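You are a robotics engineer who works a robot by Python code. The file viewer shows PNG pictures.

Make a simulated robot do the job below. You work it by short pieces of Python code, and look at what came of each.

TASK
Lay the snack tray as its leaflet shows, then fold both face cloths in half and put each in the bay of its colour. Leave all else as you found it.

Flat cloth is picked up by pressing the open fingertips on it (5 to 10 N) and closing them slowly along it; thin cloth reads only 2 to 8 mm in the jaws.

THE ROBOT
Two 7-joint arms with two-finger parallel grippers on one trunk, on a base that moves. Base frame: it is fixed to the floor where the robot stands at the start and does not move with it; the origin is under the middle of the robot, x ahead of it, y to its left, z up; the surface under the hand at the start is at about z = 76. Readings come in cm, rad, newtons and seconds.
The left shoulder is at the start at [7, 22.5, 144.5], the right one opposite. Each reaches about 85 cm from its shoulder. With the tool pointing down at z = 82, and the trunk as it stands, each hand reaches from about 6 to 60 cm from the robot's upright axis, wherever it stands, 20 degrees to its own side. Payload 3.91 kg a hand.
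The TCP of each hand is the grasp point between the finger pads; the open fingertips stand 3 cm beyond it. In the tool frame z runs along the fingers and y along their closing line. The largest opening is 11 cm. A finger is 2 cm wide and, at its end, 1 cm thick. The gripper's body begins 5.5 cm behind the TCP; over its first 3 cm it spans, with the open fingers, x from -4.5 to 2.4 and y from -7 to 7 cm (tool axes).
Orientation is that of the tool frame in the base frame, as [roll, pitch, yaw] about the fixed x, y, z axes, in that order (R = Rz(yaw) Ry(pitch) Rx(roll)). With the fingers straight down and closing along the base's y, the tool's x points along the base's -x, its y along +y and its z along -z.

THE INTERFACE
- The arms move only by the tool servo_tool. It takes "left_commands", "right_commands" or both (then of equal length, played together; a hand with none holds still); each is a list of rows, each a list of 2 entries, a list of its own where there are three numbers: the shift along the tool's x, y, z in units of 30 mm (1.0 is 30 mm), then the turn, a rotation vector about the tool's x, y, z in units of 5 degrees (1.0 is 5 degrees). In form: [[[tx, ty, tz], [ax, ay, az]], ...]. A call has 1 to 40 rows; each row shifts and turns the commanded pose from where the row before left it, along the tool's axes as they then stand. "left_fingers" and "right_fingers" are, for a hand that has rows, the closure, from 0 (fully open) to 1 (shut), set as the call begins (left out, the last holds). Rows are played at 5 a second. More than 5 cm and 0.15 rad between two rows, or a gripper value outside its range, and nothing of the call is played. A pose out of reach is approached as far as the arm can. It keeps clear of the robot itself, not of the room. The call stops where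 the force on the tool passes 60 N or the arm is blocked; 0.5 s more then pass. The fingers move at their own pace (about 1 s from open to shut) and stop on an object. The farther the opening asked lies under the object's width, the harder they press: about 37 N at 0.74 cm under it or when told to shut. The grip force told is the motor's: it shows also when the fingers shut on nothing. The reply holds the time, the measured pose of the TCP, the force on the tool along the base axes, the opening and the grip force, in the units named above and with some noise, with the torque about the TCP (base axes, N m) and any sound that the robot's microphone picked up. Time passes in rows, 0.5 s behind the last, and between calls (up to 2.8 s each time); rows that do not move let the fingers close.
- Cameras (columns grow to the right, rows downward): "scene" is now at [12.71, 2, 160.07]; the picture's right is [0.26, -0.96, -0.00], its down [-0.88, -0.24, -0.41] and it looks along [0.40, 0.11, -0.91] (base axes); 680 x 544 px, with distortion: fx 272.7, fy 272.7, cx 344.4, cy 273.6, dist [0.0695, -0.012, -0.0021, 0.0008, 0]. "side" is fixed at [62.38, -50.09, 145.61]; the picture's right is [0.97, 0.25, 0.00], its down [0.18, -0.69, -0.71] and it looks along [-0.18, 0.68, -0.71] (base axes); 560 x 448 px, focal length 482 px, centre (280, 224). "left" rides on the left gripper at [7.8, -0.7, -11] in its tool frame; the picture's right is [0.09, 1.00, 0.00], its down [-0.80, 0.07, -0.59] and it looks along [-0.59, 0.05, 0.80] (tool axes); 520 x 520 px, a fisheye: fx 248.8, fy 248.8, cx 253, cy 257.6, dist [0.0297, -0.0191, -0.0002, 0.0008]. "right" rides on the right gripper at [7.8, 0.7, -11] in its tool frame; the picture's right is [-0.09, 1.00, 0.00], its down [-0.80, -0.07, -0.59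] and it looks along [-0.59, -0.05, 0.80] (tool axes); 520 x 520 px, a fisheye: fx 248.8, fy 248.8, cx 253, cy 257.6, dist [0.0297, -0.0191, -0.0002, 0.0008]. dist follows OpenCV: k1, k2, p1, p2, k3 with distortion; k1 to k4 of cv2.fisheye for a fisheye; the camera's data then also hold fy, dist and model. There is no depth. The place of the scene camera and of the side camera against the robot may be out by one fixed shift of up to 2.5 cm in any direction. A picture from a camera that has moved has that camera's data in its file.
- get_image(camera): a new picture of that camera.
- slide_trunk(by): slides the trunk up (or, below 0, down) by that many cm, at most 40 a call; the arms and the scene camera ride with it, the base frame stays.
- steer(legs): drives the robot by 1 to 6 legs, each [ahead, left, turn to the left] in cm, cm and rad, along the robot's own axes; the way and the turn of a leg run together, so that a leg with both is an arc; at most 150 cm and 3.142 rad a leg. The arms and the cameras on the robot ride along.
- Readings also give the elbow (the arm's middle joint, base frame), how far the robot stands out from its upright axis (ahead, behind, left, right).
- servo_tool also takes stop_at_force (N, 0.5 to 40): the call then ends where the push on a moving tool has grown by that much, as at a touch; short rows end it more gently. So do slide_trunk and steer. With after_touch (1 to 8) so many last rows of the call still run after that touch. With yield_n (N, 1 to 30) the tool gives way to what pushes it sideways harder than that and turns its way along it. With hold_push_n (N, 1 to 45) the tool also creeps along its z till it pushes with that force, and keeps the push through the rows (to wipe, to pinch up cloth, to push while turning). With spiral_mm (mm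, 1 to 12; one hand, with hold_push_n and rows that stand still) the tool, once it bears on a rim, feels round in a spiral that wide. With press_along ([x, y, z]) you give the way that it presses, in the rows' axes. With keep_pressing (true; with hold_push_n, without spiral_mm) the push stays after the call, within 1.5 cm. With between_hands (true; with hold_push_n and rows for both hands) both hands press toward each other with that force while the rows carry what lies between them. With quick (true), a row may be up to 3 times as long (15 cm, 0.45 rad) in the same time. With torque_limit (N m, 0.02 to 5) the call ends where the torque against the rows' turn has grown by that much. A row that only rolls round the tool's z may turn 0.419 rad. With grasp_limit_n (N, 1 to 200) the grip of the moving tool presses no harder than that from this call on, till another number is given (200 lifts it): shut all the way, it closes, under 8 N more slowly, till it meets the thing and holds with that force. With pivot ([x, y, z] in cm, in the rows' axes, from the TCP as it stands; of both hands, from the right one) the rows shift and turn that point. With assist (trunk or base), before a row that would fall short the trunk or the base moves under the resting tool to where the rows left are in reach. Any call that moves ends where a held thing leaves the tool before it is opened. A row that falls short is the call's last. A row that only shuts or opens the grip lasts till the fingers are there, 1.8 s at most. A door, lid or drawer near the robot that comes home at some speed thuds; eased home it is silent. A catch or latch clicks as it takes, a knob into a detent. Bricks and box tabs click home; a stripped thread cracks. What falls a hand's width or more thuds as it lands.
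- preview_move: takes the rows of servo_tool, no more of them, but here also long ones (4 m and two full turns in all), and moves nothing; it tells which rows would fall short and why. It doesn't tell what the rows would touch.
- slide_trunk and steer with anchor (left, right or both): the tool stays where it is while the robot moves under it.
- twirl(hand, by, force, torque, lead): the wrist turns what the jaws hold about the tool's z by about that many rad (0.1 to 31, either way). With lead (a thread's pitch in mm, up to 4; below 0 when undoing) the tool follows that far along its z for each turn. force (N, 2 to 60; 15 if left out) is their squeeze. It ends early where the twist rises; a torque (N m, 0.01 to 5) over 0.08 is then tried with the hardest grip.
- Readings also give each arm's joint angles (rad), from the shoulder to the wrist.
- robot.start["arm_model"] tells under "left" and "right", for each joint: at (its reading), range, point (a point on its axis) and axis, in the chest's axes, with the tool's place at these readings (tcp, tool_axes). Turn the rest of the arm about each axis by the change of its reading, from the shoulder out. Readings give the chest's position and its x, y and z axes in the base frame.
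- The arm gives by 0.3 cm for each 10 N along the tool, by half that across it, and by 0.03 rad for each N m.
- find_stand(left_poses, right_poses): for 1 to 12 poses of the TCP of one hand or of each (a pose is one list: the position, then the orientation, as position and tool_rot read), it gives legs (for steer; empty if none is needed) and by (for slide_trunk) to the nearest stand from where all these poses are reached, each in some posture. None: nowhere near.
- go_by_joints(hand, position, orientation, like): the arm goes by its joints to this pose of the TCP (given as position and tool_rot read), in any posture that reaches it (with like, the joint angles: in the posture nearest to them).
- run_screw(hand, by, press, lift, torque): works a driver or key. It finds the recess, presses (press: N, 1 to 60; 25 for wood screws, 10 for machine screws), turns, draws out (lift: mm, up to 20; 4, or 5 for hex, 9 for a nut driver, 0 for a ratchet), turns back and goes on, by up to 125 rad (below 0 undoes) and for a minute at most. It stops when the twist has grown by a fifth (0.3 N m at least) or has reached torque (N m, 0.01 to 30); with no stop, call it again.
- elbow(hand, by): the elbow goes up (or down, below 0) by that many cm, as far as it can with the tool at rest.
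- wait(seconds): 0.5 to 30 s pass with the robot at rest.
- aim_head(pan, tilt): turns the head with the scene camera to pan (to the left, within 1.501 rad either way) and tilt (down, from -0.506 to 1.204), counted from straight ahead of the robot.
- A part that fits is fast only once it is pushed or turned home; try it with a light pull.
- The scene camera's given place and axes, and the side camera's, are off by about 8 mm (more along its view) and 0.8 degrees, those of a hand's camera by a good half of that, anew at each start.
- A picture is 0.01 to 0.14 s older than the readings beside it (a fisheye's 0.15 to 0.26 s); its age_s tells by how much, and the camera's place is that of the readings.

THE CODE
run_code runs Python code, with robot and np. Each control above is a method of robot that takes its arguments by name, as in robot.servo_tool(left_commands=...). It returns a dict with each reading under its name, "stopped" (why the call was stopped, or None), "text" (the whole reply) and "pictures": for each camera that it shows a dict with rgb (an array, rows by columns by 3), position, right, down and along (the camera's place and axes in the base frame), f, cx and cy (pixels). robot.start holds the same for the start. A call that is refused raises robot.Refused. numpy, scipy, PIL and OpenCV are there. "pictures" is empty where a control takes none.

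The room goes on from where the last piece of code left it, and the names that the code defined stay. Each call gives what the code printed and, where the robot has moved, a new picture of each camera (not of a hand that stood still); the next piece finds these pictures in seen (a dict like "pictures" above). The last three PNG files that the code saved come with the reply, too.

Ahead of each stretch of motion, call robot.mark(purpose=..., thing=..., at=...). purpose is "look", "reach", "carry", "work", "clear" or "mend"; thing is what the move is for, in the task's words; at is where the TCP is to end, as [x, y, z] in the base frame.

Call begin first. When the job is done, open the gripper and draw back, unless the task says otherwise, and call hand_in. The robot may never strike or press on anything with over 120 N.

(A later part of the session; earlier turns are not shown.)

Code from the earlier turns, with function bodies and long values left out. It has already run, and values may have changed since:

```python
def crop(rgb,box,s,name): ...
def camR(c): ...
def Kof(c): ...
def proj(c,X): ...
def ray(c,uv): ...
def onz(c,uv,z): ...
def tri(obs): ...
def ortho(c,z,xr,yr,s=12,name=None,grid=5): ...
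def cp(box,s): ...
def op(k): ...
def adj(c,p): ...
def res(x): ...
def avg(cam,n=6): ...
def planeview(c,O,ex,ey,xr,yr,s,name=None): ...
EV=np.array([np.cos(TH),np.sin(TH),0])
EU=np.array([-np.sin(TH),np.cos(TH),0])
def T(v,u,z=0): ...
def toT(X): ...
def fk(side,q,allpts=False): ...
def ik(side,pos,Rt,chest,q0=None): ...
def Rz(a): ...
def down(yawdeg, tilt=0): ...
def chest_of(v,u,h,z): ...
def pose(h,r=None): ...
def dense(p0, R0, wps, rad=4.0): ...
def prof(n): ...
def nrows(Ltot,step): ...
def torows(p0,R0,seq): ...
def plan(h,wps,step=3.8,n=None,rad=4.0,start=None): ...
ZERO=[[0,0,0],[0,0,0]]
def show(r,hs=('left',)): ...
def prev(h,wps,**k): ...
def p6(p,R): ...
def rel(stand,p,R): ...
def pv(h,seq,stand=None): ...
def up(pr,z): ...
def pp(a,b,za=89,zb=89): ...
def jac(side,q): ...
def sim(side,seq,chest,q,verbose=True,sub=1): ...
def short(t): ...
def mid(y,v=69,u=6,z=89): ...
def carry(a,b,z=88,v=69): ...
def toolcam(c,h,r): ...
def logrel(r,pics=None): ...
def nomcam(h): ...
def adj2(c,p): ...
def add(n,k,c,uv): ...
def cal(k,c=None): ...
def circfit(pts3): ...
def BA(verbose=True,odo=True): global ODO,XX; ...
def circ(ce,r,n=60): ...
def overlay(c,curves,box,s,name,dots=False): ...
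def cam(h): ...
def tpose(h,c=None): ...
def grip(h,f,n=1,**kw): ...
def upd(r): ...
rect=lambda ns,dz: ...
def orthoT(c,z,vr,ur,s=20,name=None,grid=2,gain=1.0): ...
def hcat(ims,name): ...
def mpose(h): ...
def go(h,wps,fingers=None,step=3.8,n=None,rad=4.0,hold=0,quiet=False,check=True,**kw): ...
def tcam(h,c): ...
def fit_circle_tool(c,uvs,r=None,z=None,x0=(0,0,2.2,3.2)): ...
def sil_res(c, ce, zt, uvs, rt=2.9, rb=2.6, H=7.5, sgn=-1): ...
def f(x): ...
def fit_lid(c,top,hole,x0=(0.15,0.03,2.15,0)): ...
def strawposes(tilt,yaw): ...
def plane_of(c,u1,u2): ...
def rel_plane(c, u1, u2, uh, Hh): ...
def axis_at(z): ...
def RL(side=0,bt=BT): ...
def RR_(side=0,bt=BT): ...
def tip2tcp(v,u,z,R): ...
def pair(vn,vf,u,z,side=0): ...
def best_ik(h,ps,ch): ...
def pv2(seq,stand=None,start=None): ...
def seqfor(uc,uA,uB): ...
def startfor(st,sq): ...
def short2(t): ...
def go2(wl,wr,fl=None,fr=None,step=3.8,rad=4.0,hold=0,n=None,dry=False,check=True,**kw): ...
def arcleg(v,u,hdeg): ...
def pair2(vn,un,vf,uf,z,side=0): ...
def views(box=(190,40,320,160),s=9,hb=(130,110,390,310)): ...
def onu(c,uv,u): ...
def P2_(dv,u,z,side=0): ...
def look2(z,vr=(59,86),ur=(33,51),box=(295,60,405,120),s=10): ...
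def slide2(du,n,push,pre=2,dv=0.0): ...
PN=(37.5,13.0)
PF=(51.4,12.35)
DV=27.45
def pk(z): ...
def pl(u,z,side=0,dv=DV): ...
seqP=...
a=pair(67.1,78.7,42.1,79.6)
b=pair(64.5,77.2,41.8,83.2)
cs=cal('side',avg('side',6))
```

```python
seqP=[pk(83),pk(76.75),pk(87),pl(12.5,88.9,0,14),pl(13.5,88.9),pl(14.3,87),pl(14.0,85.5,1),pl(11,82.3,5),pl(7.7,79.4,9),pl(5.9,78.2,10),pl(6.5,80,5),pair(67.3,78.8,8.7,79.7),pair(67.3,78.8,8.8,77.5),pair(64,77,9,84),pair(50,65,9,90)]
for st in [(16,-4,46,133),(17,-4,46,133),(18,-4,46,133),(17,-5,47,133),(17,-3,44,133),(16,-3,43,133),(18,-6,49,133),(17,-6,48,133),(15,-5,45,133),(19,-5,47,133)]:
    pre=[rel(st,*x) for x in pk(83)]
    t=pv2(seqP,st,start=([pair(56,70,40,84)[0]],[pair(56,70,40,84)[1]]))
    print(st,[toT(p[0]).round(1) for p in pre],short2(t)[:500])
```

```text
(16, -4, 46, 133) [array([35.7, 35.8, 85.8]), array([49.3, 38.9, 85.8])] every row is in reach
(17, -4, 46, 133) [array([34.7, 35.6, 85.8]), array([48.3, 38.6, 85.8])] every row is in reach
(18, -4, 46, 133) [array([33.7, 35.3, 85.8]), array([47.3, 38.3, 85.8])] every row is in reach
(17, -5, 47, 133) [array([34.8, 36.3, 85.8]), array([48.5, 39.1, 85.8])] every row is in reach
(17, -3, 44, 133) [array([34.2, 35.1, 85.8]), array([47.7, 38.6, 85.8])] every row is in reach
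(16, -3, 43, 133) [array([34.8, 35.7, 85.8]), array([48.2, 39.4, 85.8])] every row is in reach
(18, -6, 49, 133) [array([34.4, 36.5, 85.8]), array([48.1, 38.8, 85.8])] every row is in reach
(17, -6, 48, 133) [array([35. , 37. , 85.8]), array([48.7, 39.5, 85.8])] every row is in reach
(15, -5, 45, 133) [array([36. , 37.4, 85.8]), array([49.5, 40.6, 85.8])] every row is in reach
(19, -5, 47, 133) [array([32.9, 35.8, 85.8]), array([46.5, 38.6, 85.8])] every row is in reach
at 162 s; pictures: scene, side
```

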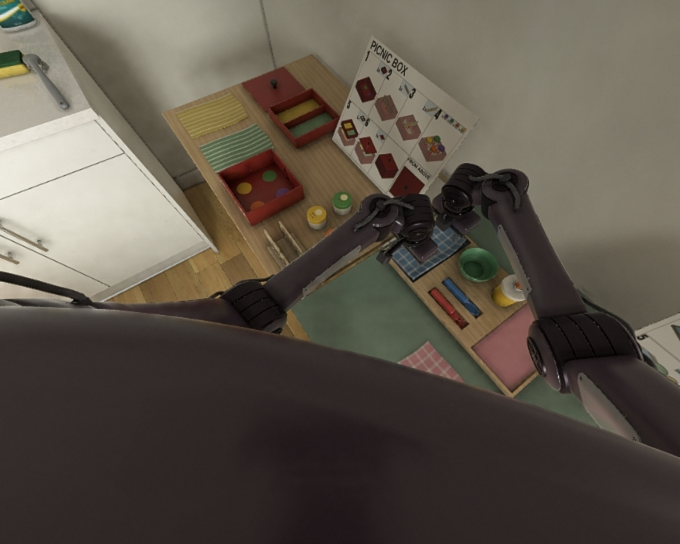

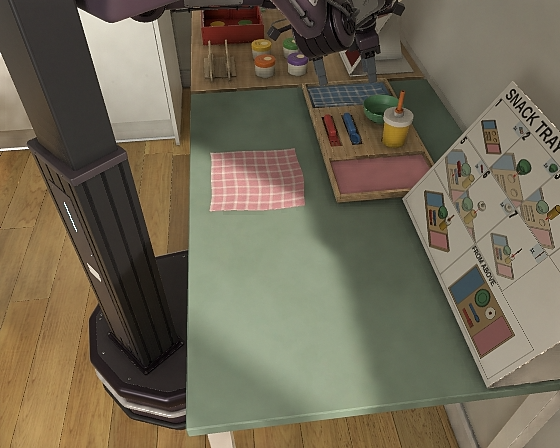

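```python
ST=(16,-4.3,46,132.93)
pre=[rel(ST,*x) for x in pk(82.6)]
robot.mark(purpose='reach',thing='pink face cloth',at=[float(x) for x in pk(76.75)[0][0]])
m=pair2(55,40.5,68.3,41.5,84.2)
r=go2([m[0],pre[0]],[m[1],pre[1]],fl=0.58,fr=0.58,step=3.8,rad=8)
leg=arcleg(*ST[:3]); print(leg)
r=upd(robot.steer(legs=[leg])); show(r,('left','right'))
x,y,h=r['robot x, y, heading']; print(toT([x,y,0]),np.degrees(h))
cL=cal('left',avg('left',3)); cR=cal('right',avg('right',3)); cs=cal('side',avg('side',4))
hcat([orthoT(c,76.1,(31,60),(-1,26),22,None,grid=2,gain=1.2) for c in(cL,cR,cs)],'a.png')
```

```text
t 165.3 stopped None
left T [35.7  35.94 85.46] rpy [-179.9   15.1 -143.4] F [0.9, 0.2, -0.2] M [-0.01, 0.0, -0.03] w 4.61 g 0.0 q [-0.195, 0.649, -0.86, 2.15, -0.328, -1.278, 0.93]
right T [49.01 39.08 85.53] rpy [-179.9  -15.2   36.2] F [-0.1, -0.4, 0.1] M [0.01, -0.01, 0.01] w 4.61 g 0.1 q [0.197, 0.134, -0.794, 1.634, -0.918, -1.59, -1.0]
["left joints allow a turn about the tool's z of: [2.793, -2.618]", "right joints allow a turn about the tool's z of: [4.189, -2.443]"] chest z 132.91
[-13.378370437210393, -13.239652433377293, -0.26514854408260846]
t 167.4 stopped None
left T [36.73 12.85 85.45] rpy [ 180.    15.1 -158.5] F [0.3, 0.5, -0.1] M [0.02, 0.04, 0.0] w 4.61 g 0.1 q [-0.195, 0.649, -0.86, 2.149, -0.328, -1.278, 0.929]
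right T [50.47 12.34 85.68] rpy [-179.9  -15.2   21. ] F [-0.9, 0.0, 0.3] M [0.0, 0.01, 0.03] w 4.61 g 0.1 q [0.197, 0.134, -0.798, 1.632, -0.918, -1.59, -0.998]
[] chest z 132.86
[16.1  -4.18  0.  ] 46.12310250803127
at 167 s; pictures: scene, right, left, side, a.png
```

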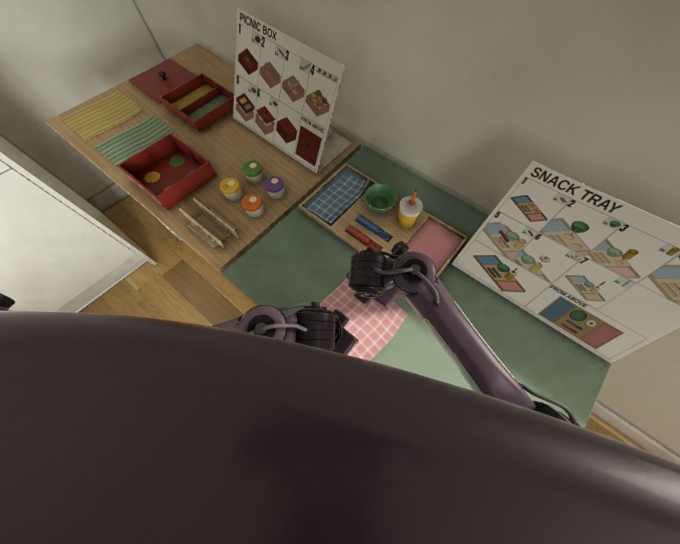

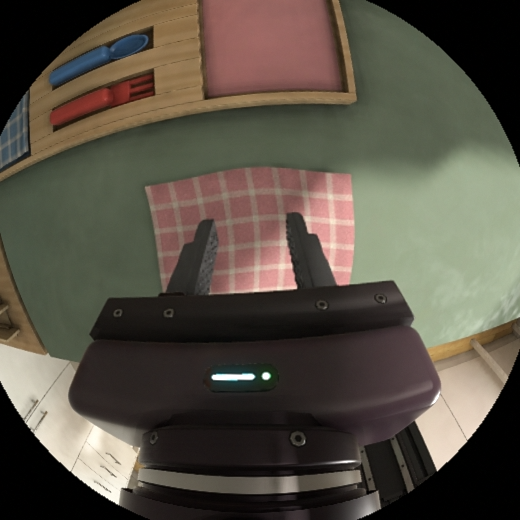

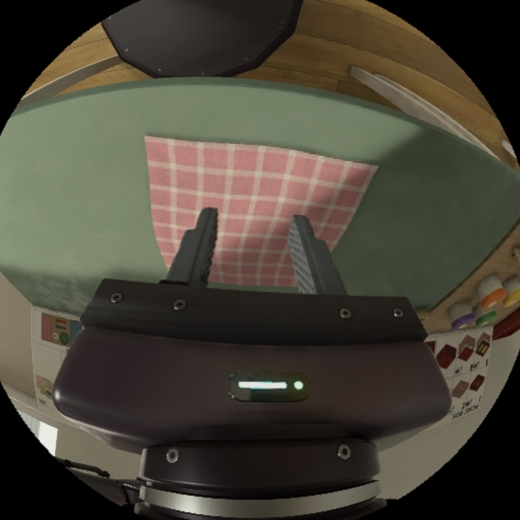

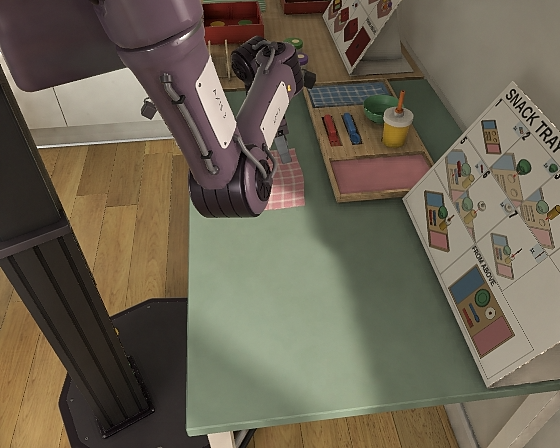

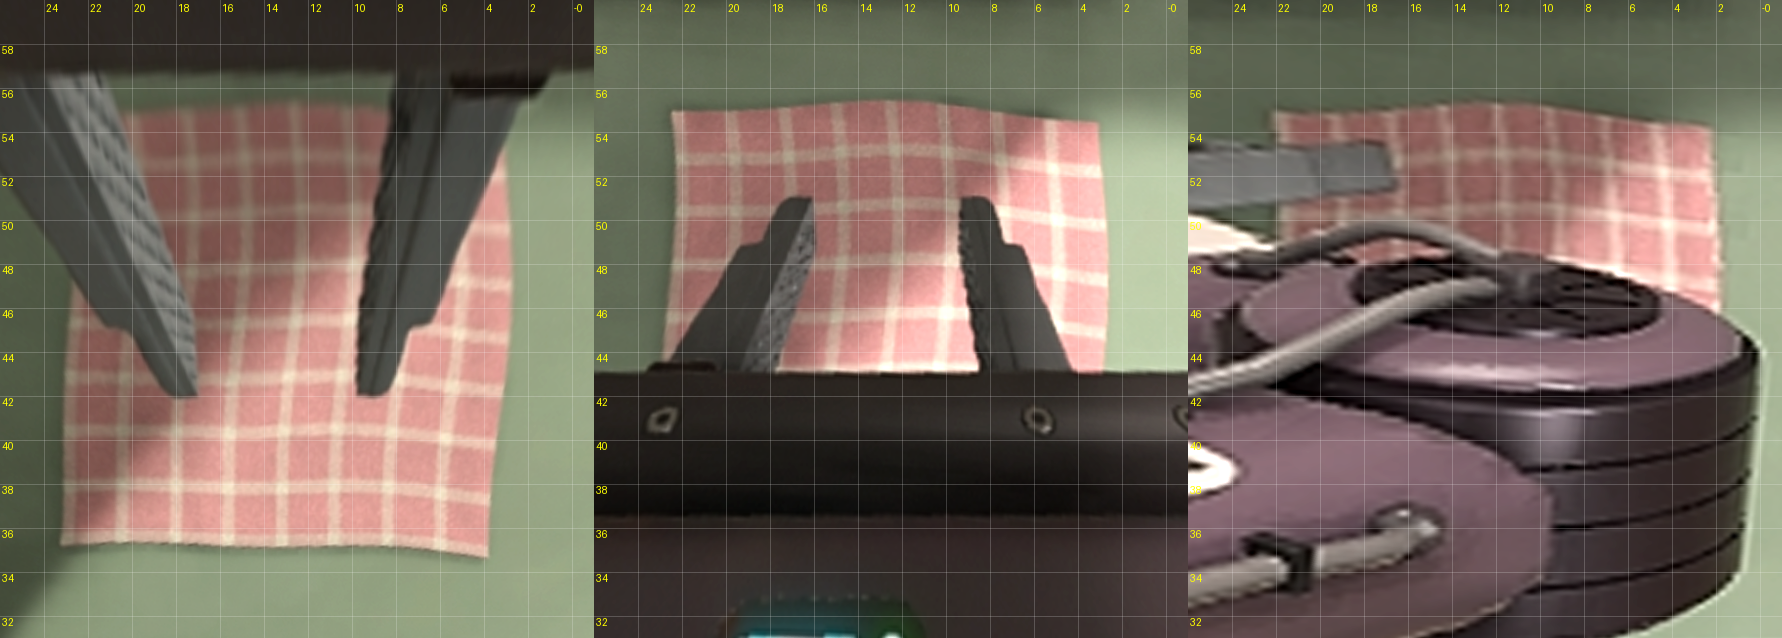

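```python
PN=(37.6,13.55); PF=(51.6,12.7)
a=pk(79.0); b=pk(76.75)
robot.mark(purpose='reach',thing='pink face cloth',at=[float(x) for x in b[0][0]])
r=go2([a[0],b[0]],[a[1],b[1]],step=1.5)
robot.mark(purpose='work',thing='pink face cloth (pinch its midline)',at=[float(x) for x in b[0][0]])
r=upd(robot.servo_tool(left_commands=[ZERO]*5,right_commands=[ZERO]*5,hold_push_n=7)); show(r,('left','right'))
cL=cal('left',cam('left')); cR=cal('right',cam('right'))
hcat([orthoT(c,76.1,(31,60),(-1,26),22,None,grid=2,gain=1.2) for c in(cL,cR)],'a.png')
```

```text
t 169.3 stopped None
left T [36.82 13.52 79.55] rpy [-179.9   14.9 -159.1] F [0.9, -0.5, 0.4] M [0.0, 0.0, 0.0] w 4.61 g 0.1 q [-0.098, 0.672, -1.005, 1.972, -0.192, -1.124, 0.894]
right T [50.7  12.78 79.56] rpy [-179.9  -15.2   20.9] F [-0.6, 0.4, 0.2] M [-0.01, -0.03, 0.01] w 4.61 g 0.1 q [0.354, 0.206, -1.049, 1.452, -0.77, -1.367, -0.925]
["left joints allow a turn about the tool's z of: [2.793, -2.618]", "right joints allow a turn about the tool's z of: [3.665, -3.665]"] chest z 132.95
t 170.4 stopped None
left T [36.84 13.56 79.19] rpy [-179.9   14.9 -159.1] F [-4.2, 0.7, 7.9] M [-0.01, 0.12, 0.0] w 4.61 g 0.0 q [-0.094, 0.661, -1.004, 1.953, -0.195, -1.119, 0.89]
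right T [50.78 12.72 79.24] rpy [-180.   -15.2   21. ] F [-0.2, -3.0, 6.5] M [-0.13, 0.06, -0.02] w 4.62 g 0.3 q [0.361, 0.206, -1.058, 1.436, -0.763, -1.353, -0.927]
["left joints allow a turn about the tool's z of: [2.793, -2.618]", "right joints allow a turn about the tool's z of: [3.491, -3.665]"] chest z 132.94
at 170 s; pictures: scene, right, left, side, a.png
```

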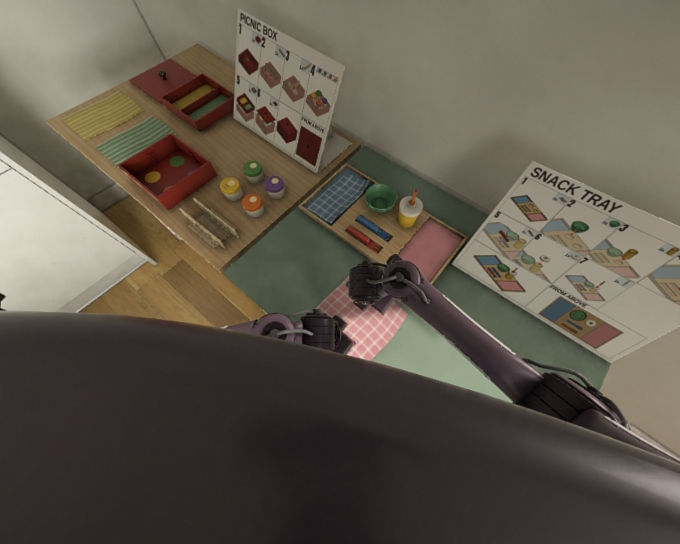

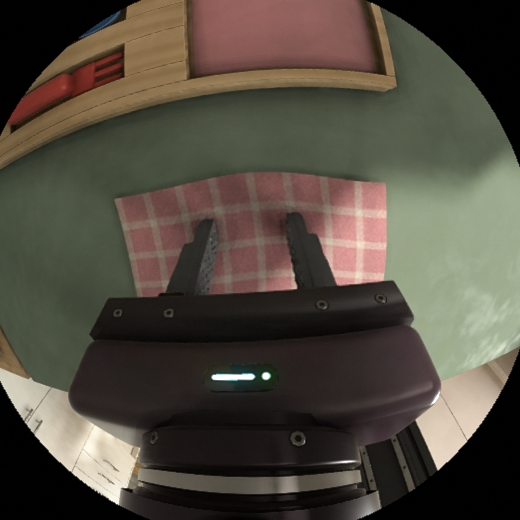

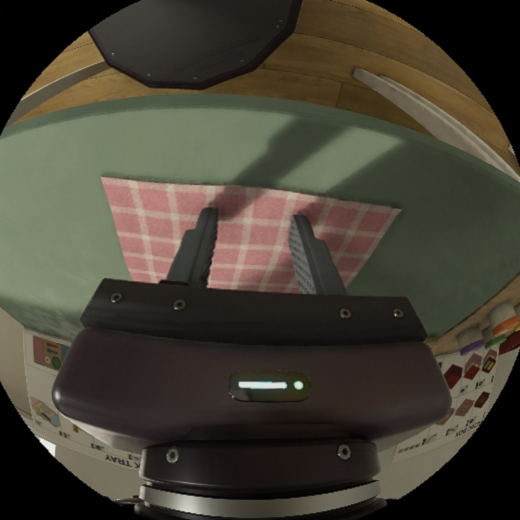

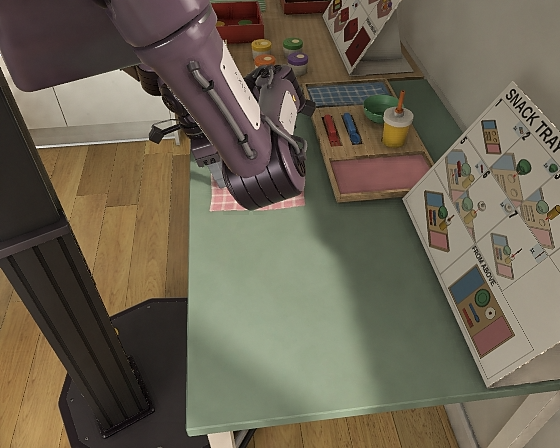

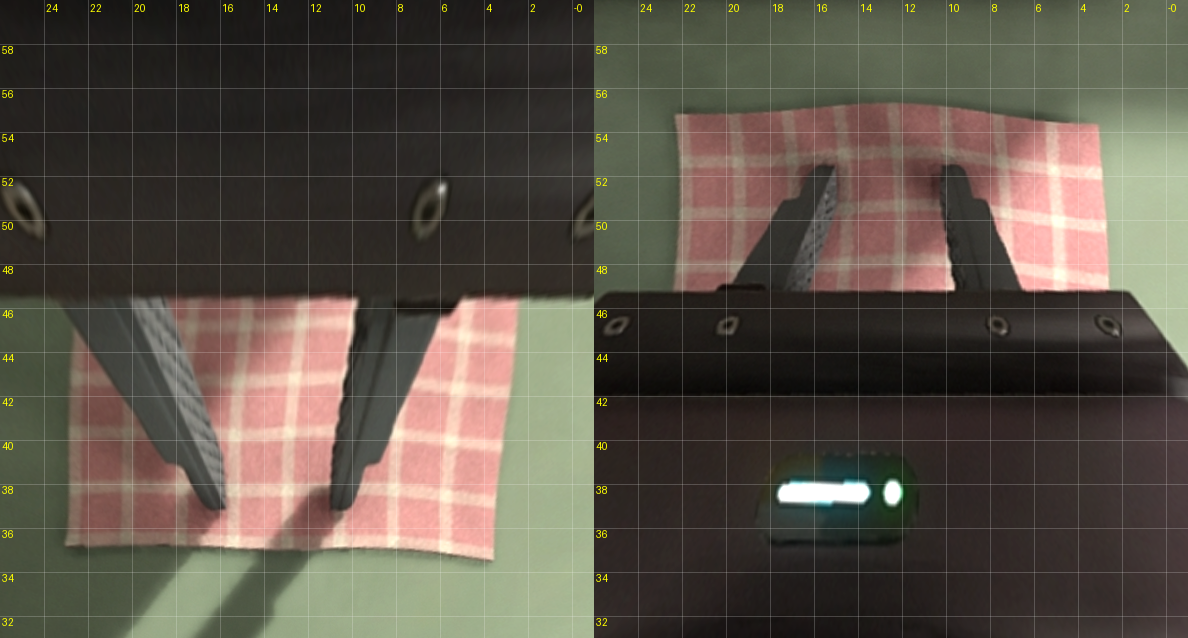

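```python
r=upd(robot.servo_tool(left_commands=[ZERO]*10,right_commands=[ZERO]*10,left_fingers=1.0,right_fingers=1.0,hold_push_n=6,grasp_limit_n=7.5)); show(r,('left','right'))
ok=all(0.1<r[h+'_width']<0.9 for h in('left','right'))
views()
print(ok)
```

```text
t 176.4 stopped None
left T [37.03 13.5  79.29] rpy [ 179.7   15.1 -159. ] F [-0.3, 0.1, 5.9] M [-0.01, 0.08, 0.0] w 0.23 g 8.6 q [-0.086, 0.663, -1.019, 1.953, -0.173, -1.121, 0.883]
right T [50.87 12.83 79.31] rpy [-179.7  -14.9   21.1] F [0.0, -0.7, 5.6] M [-0.03, 0.0, 0.02] w 0.23 g 16.2 q [0.363, 0.206, -1.056, 1.435, -0.766, -1.346, -0.929]
["left joints allow a turn about the tool's z of: [2.793, -2.618]", "right joints allow a turn about the tool's z of: [3.491, -3.665]"] chest z 132.89
True
at 176 s; pictures: scene, right, left, side, a.png, b.png
```

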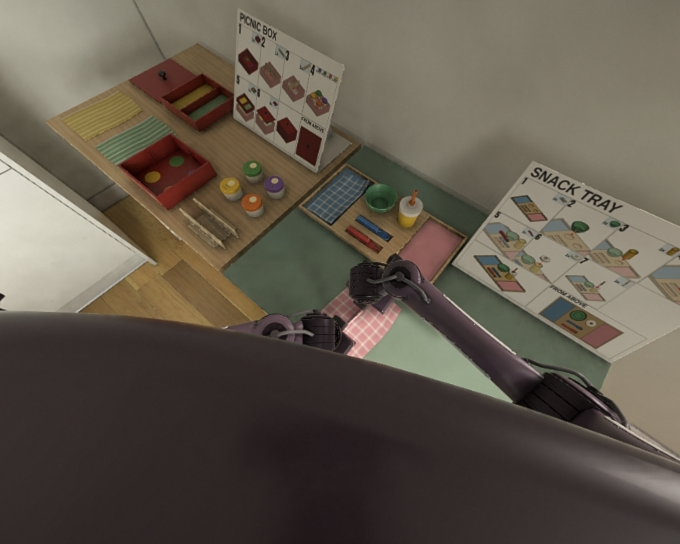

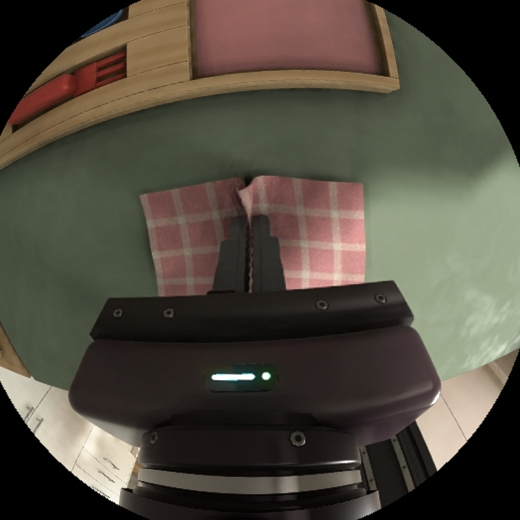

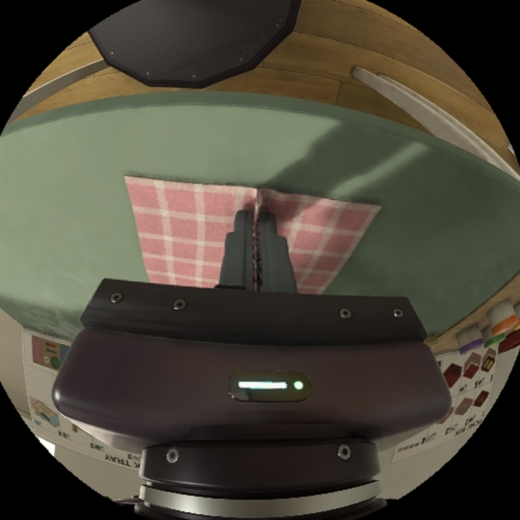

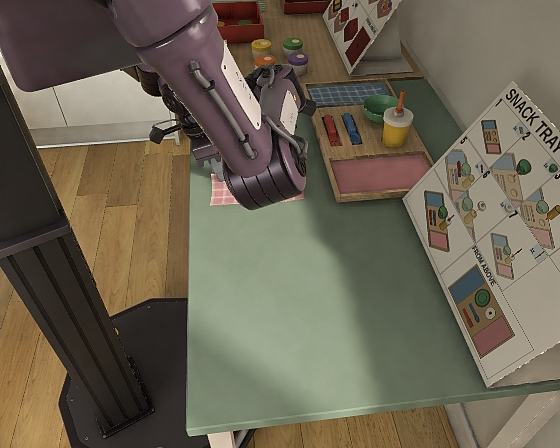

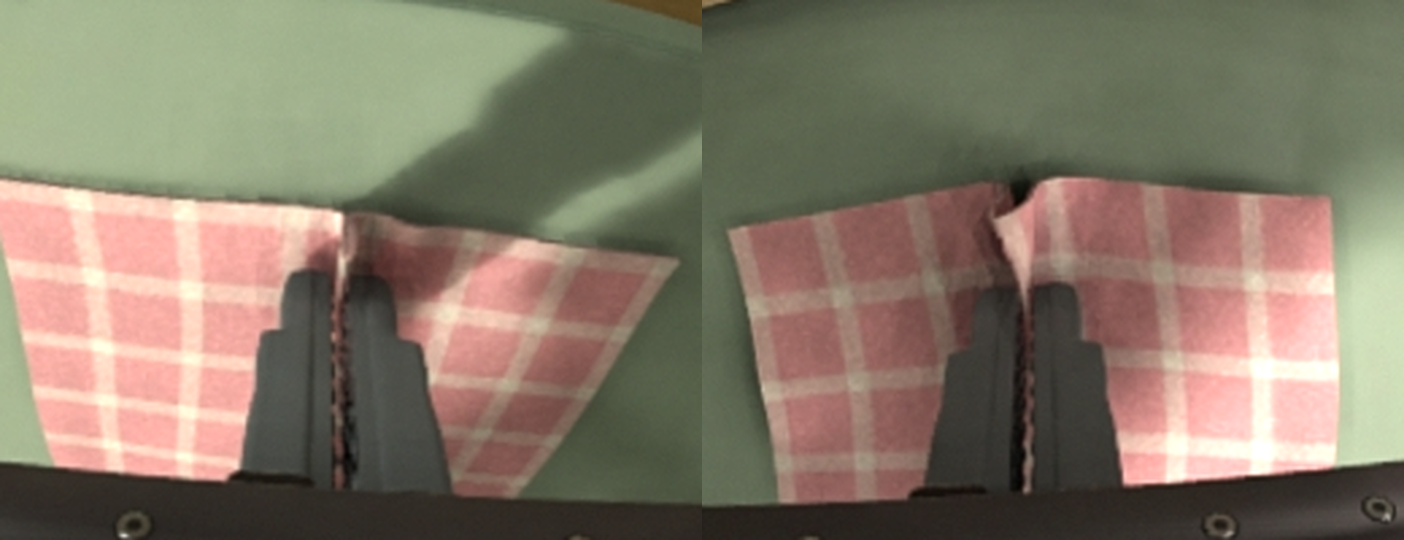

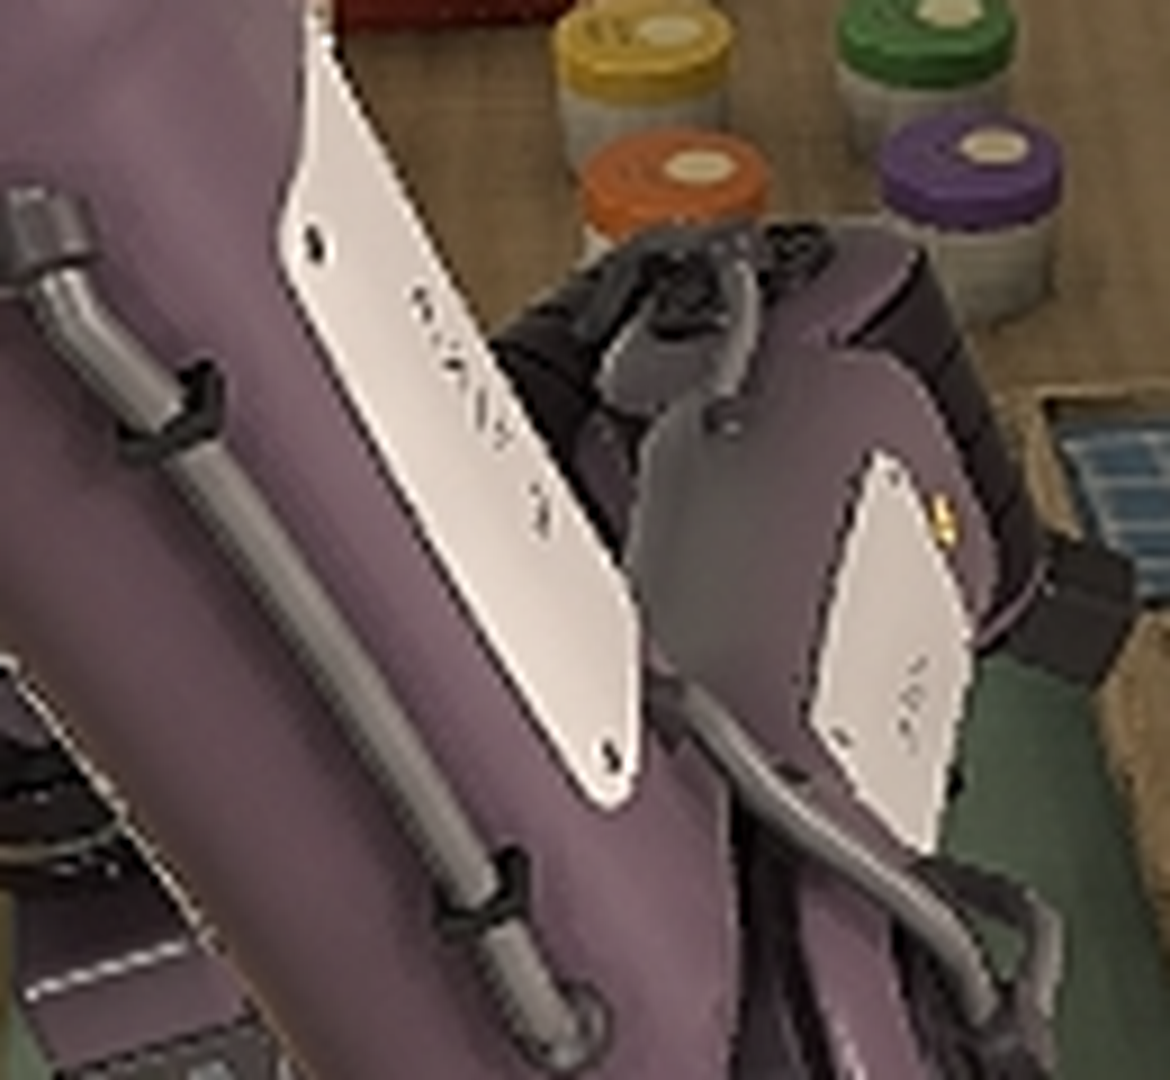

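```python
def pl(u,z,side=0,dv=27.4): return pair2(37.75+dv,u,51.68+dv,u,z,side)
robot.mark(purpose='work',thing='pink face cloth (fold in half)',at=[float(x) for x in pl(13.2,88.9,0,2)[0][0]])
a=pair2(37.78,13.4,51.66,12.95,81); b=pl(13.2,87.0,0,0); c=pl(13.25,88.6,0,2.0)
r=go2([a[0],b[0],c[0]],[a[1],b[1],c[1]],step=1.3,rad=1.5,grasp_limit_n=15)
views(box=(190,90,340,220),s=7)
```

```text
t 179.5 stopped None
left T [39.   13.31 91.31] rpy [-179.7   14.8 -158.9] F [0.4, 0.6, 0.4] M [0.02, -0.03, 0.02] w 0.21 g 14.3 q [-0.375, 0.374, -0.546, 2.26, -0.52, -1.477, 0.747]
right T [52.8  13.16 91.36] rpy [179.7 -15.   20.7] F [-1.5, -0.5, 0.6] M [0.0, 0.03, 0.0] w 0.22 g 16.7 q [0.127, -0.038, -0.562, 1.705, -0.993, -1.792, -1.169]
["left joints allow a turn about the tool's z of: [2.793, -2.618]", "right joints allow a turn about the tool's z of: [0.873, -0.698]"] chest z 132.93
at 180 s; pictures: scene, right, left, side, a.png, b.png
```

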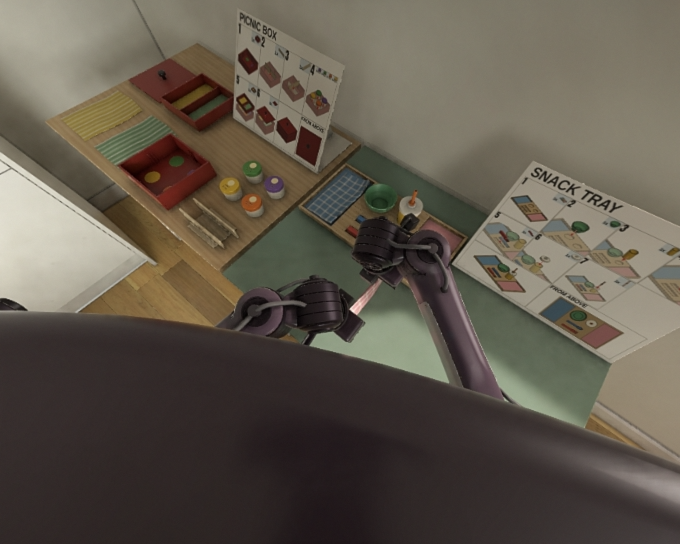

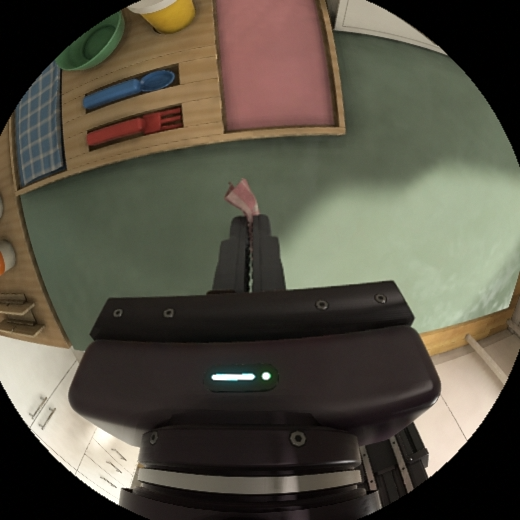

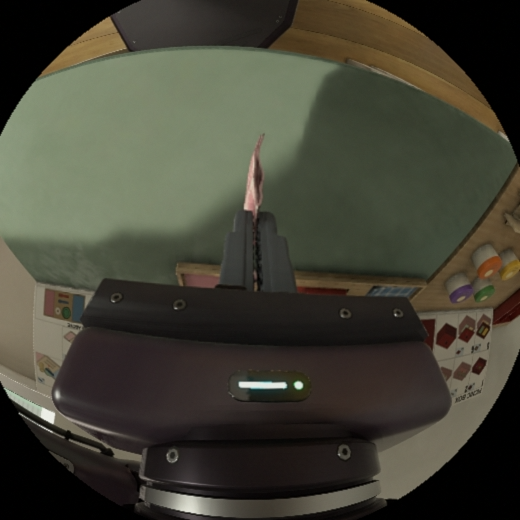

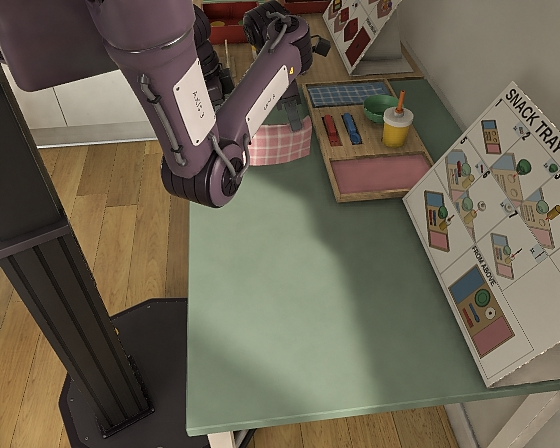

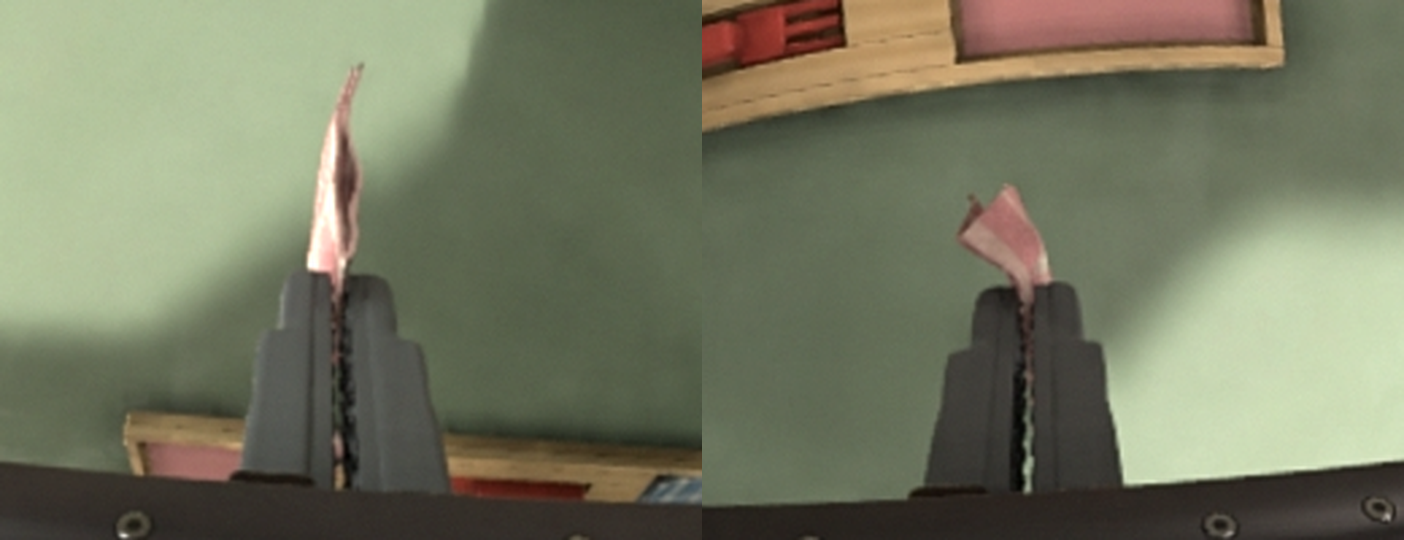

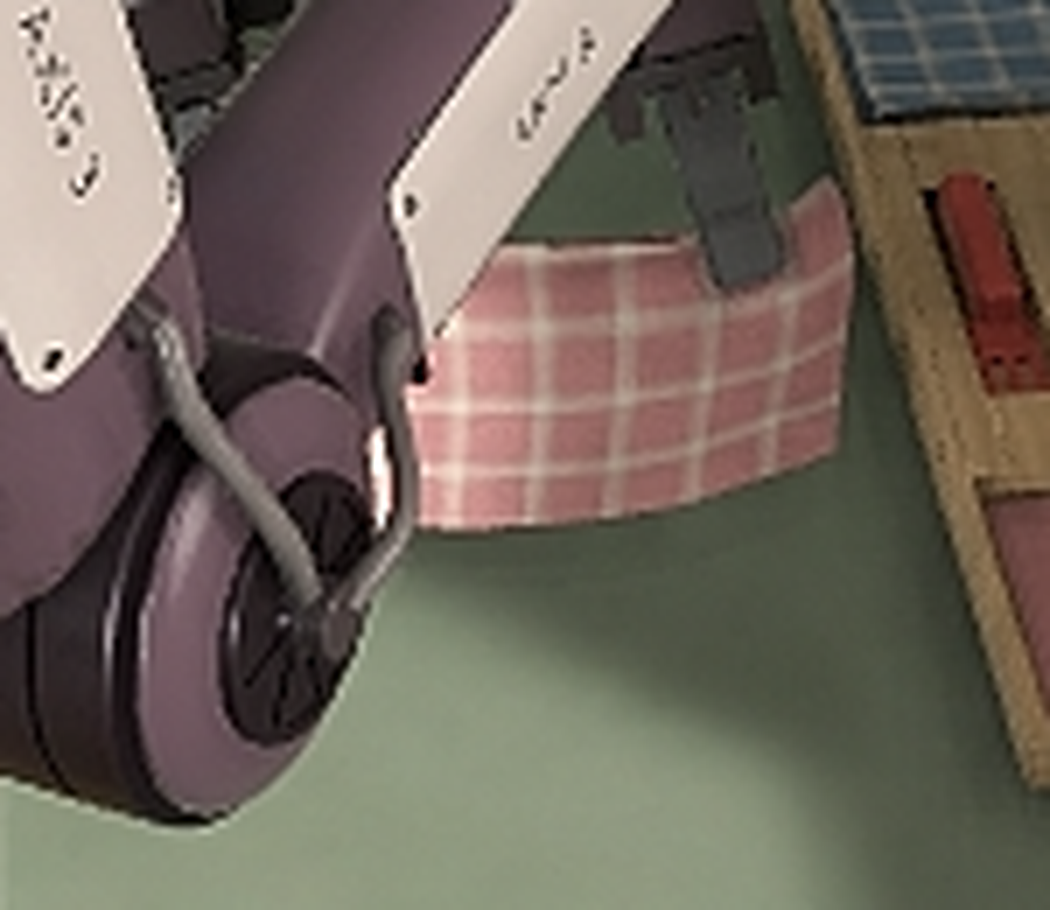

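```python
robot.mark(purpose='carry',thing='pink face cloth',at=[float(x) for x in pl(6.05,78.2,10)[0][0]])
a=pl(13.5,89.0,0,14); b=pl(13.9,88.8,0,27.2)
r=go2([a[0],b[0]],[a[1],b[1]],step=2.4,rad=3,hold=1)
L=avg('left',3); R_=avg('right',3); sd=avg('side',5); sc=avg('scene',4)
hcat([crop((np.clip(c['rgb']*1.5,0,255)).astype(np.uint8),(150,100,350,300),4,'a.png') for c in(L,R_)],'a.png')
crop((np.clip(sd['rgb']*1.3,0,255)).astype(np.uint8),(310,90,450,210),8,'b.png')
crop((np.clip(sc['rgb']*1.5,0,255)).astype(np.uint8),(360,180,500,300),8,'c.png')
```

```text
t 182.9 stopped None
left T [64.05 13.67 91.72] rpy [-179.9   15.2 -158.9] F [2.2, 0.6, 0.9] M [0.05, -0.06, -0.01] w 0.21 g 14.6 q [0.3, -0.11, -0.503, 1.464, -0.445, -1.506, 0.531]
right T [78.14 13.82 91.69] rpy [179.9 -15.   21.1] F [-0.9, -0.3, -0.3] M [0.0, 0.09, 0.03] w 0.22 g 16.4 q [0.756, 0.056, -0.464, 0.942, -0.874, -1.354, -1.48]
["left joints allow a turn about the tool's z of: [2.793, -1.222]", "right joints allow a turn about the tool's z of: [2.269, -2.967]"] chest z 132.93
at 183 s; pictures: scene, right, left, side, a.png, b.png, c.png
```

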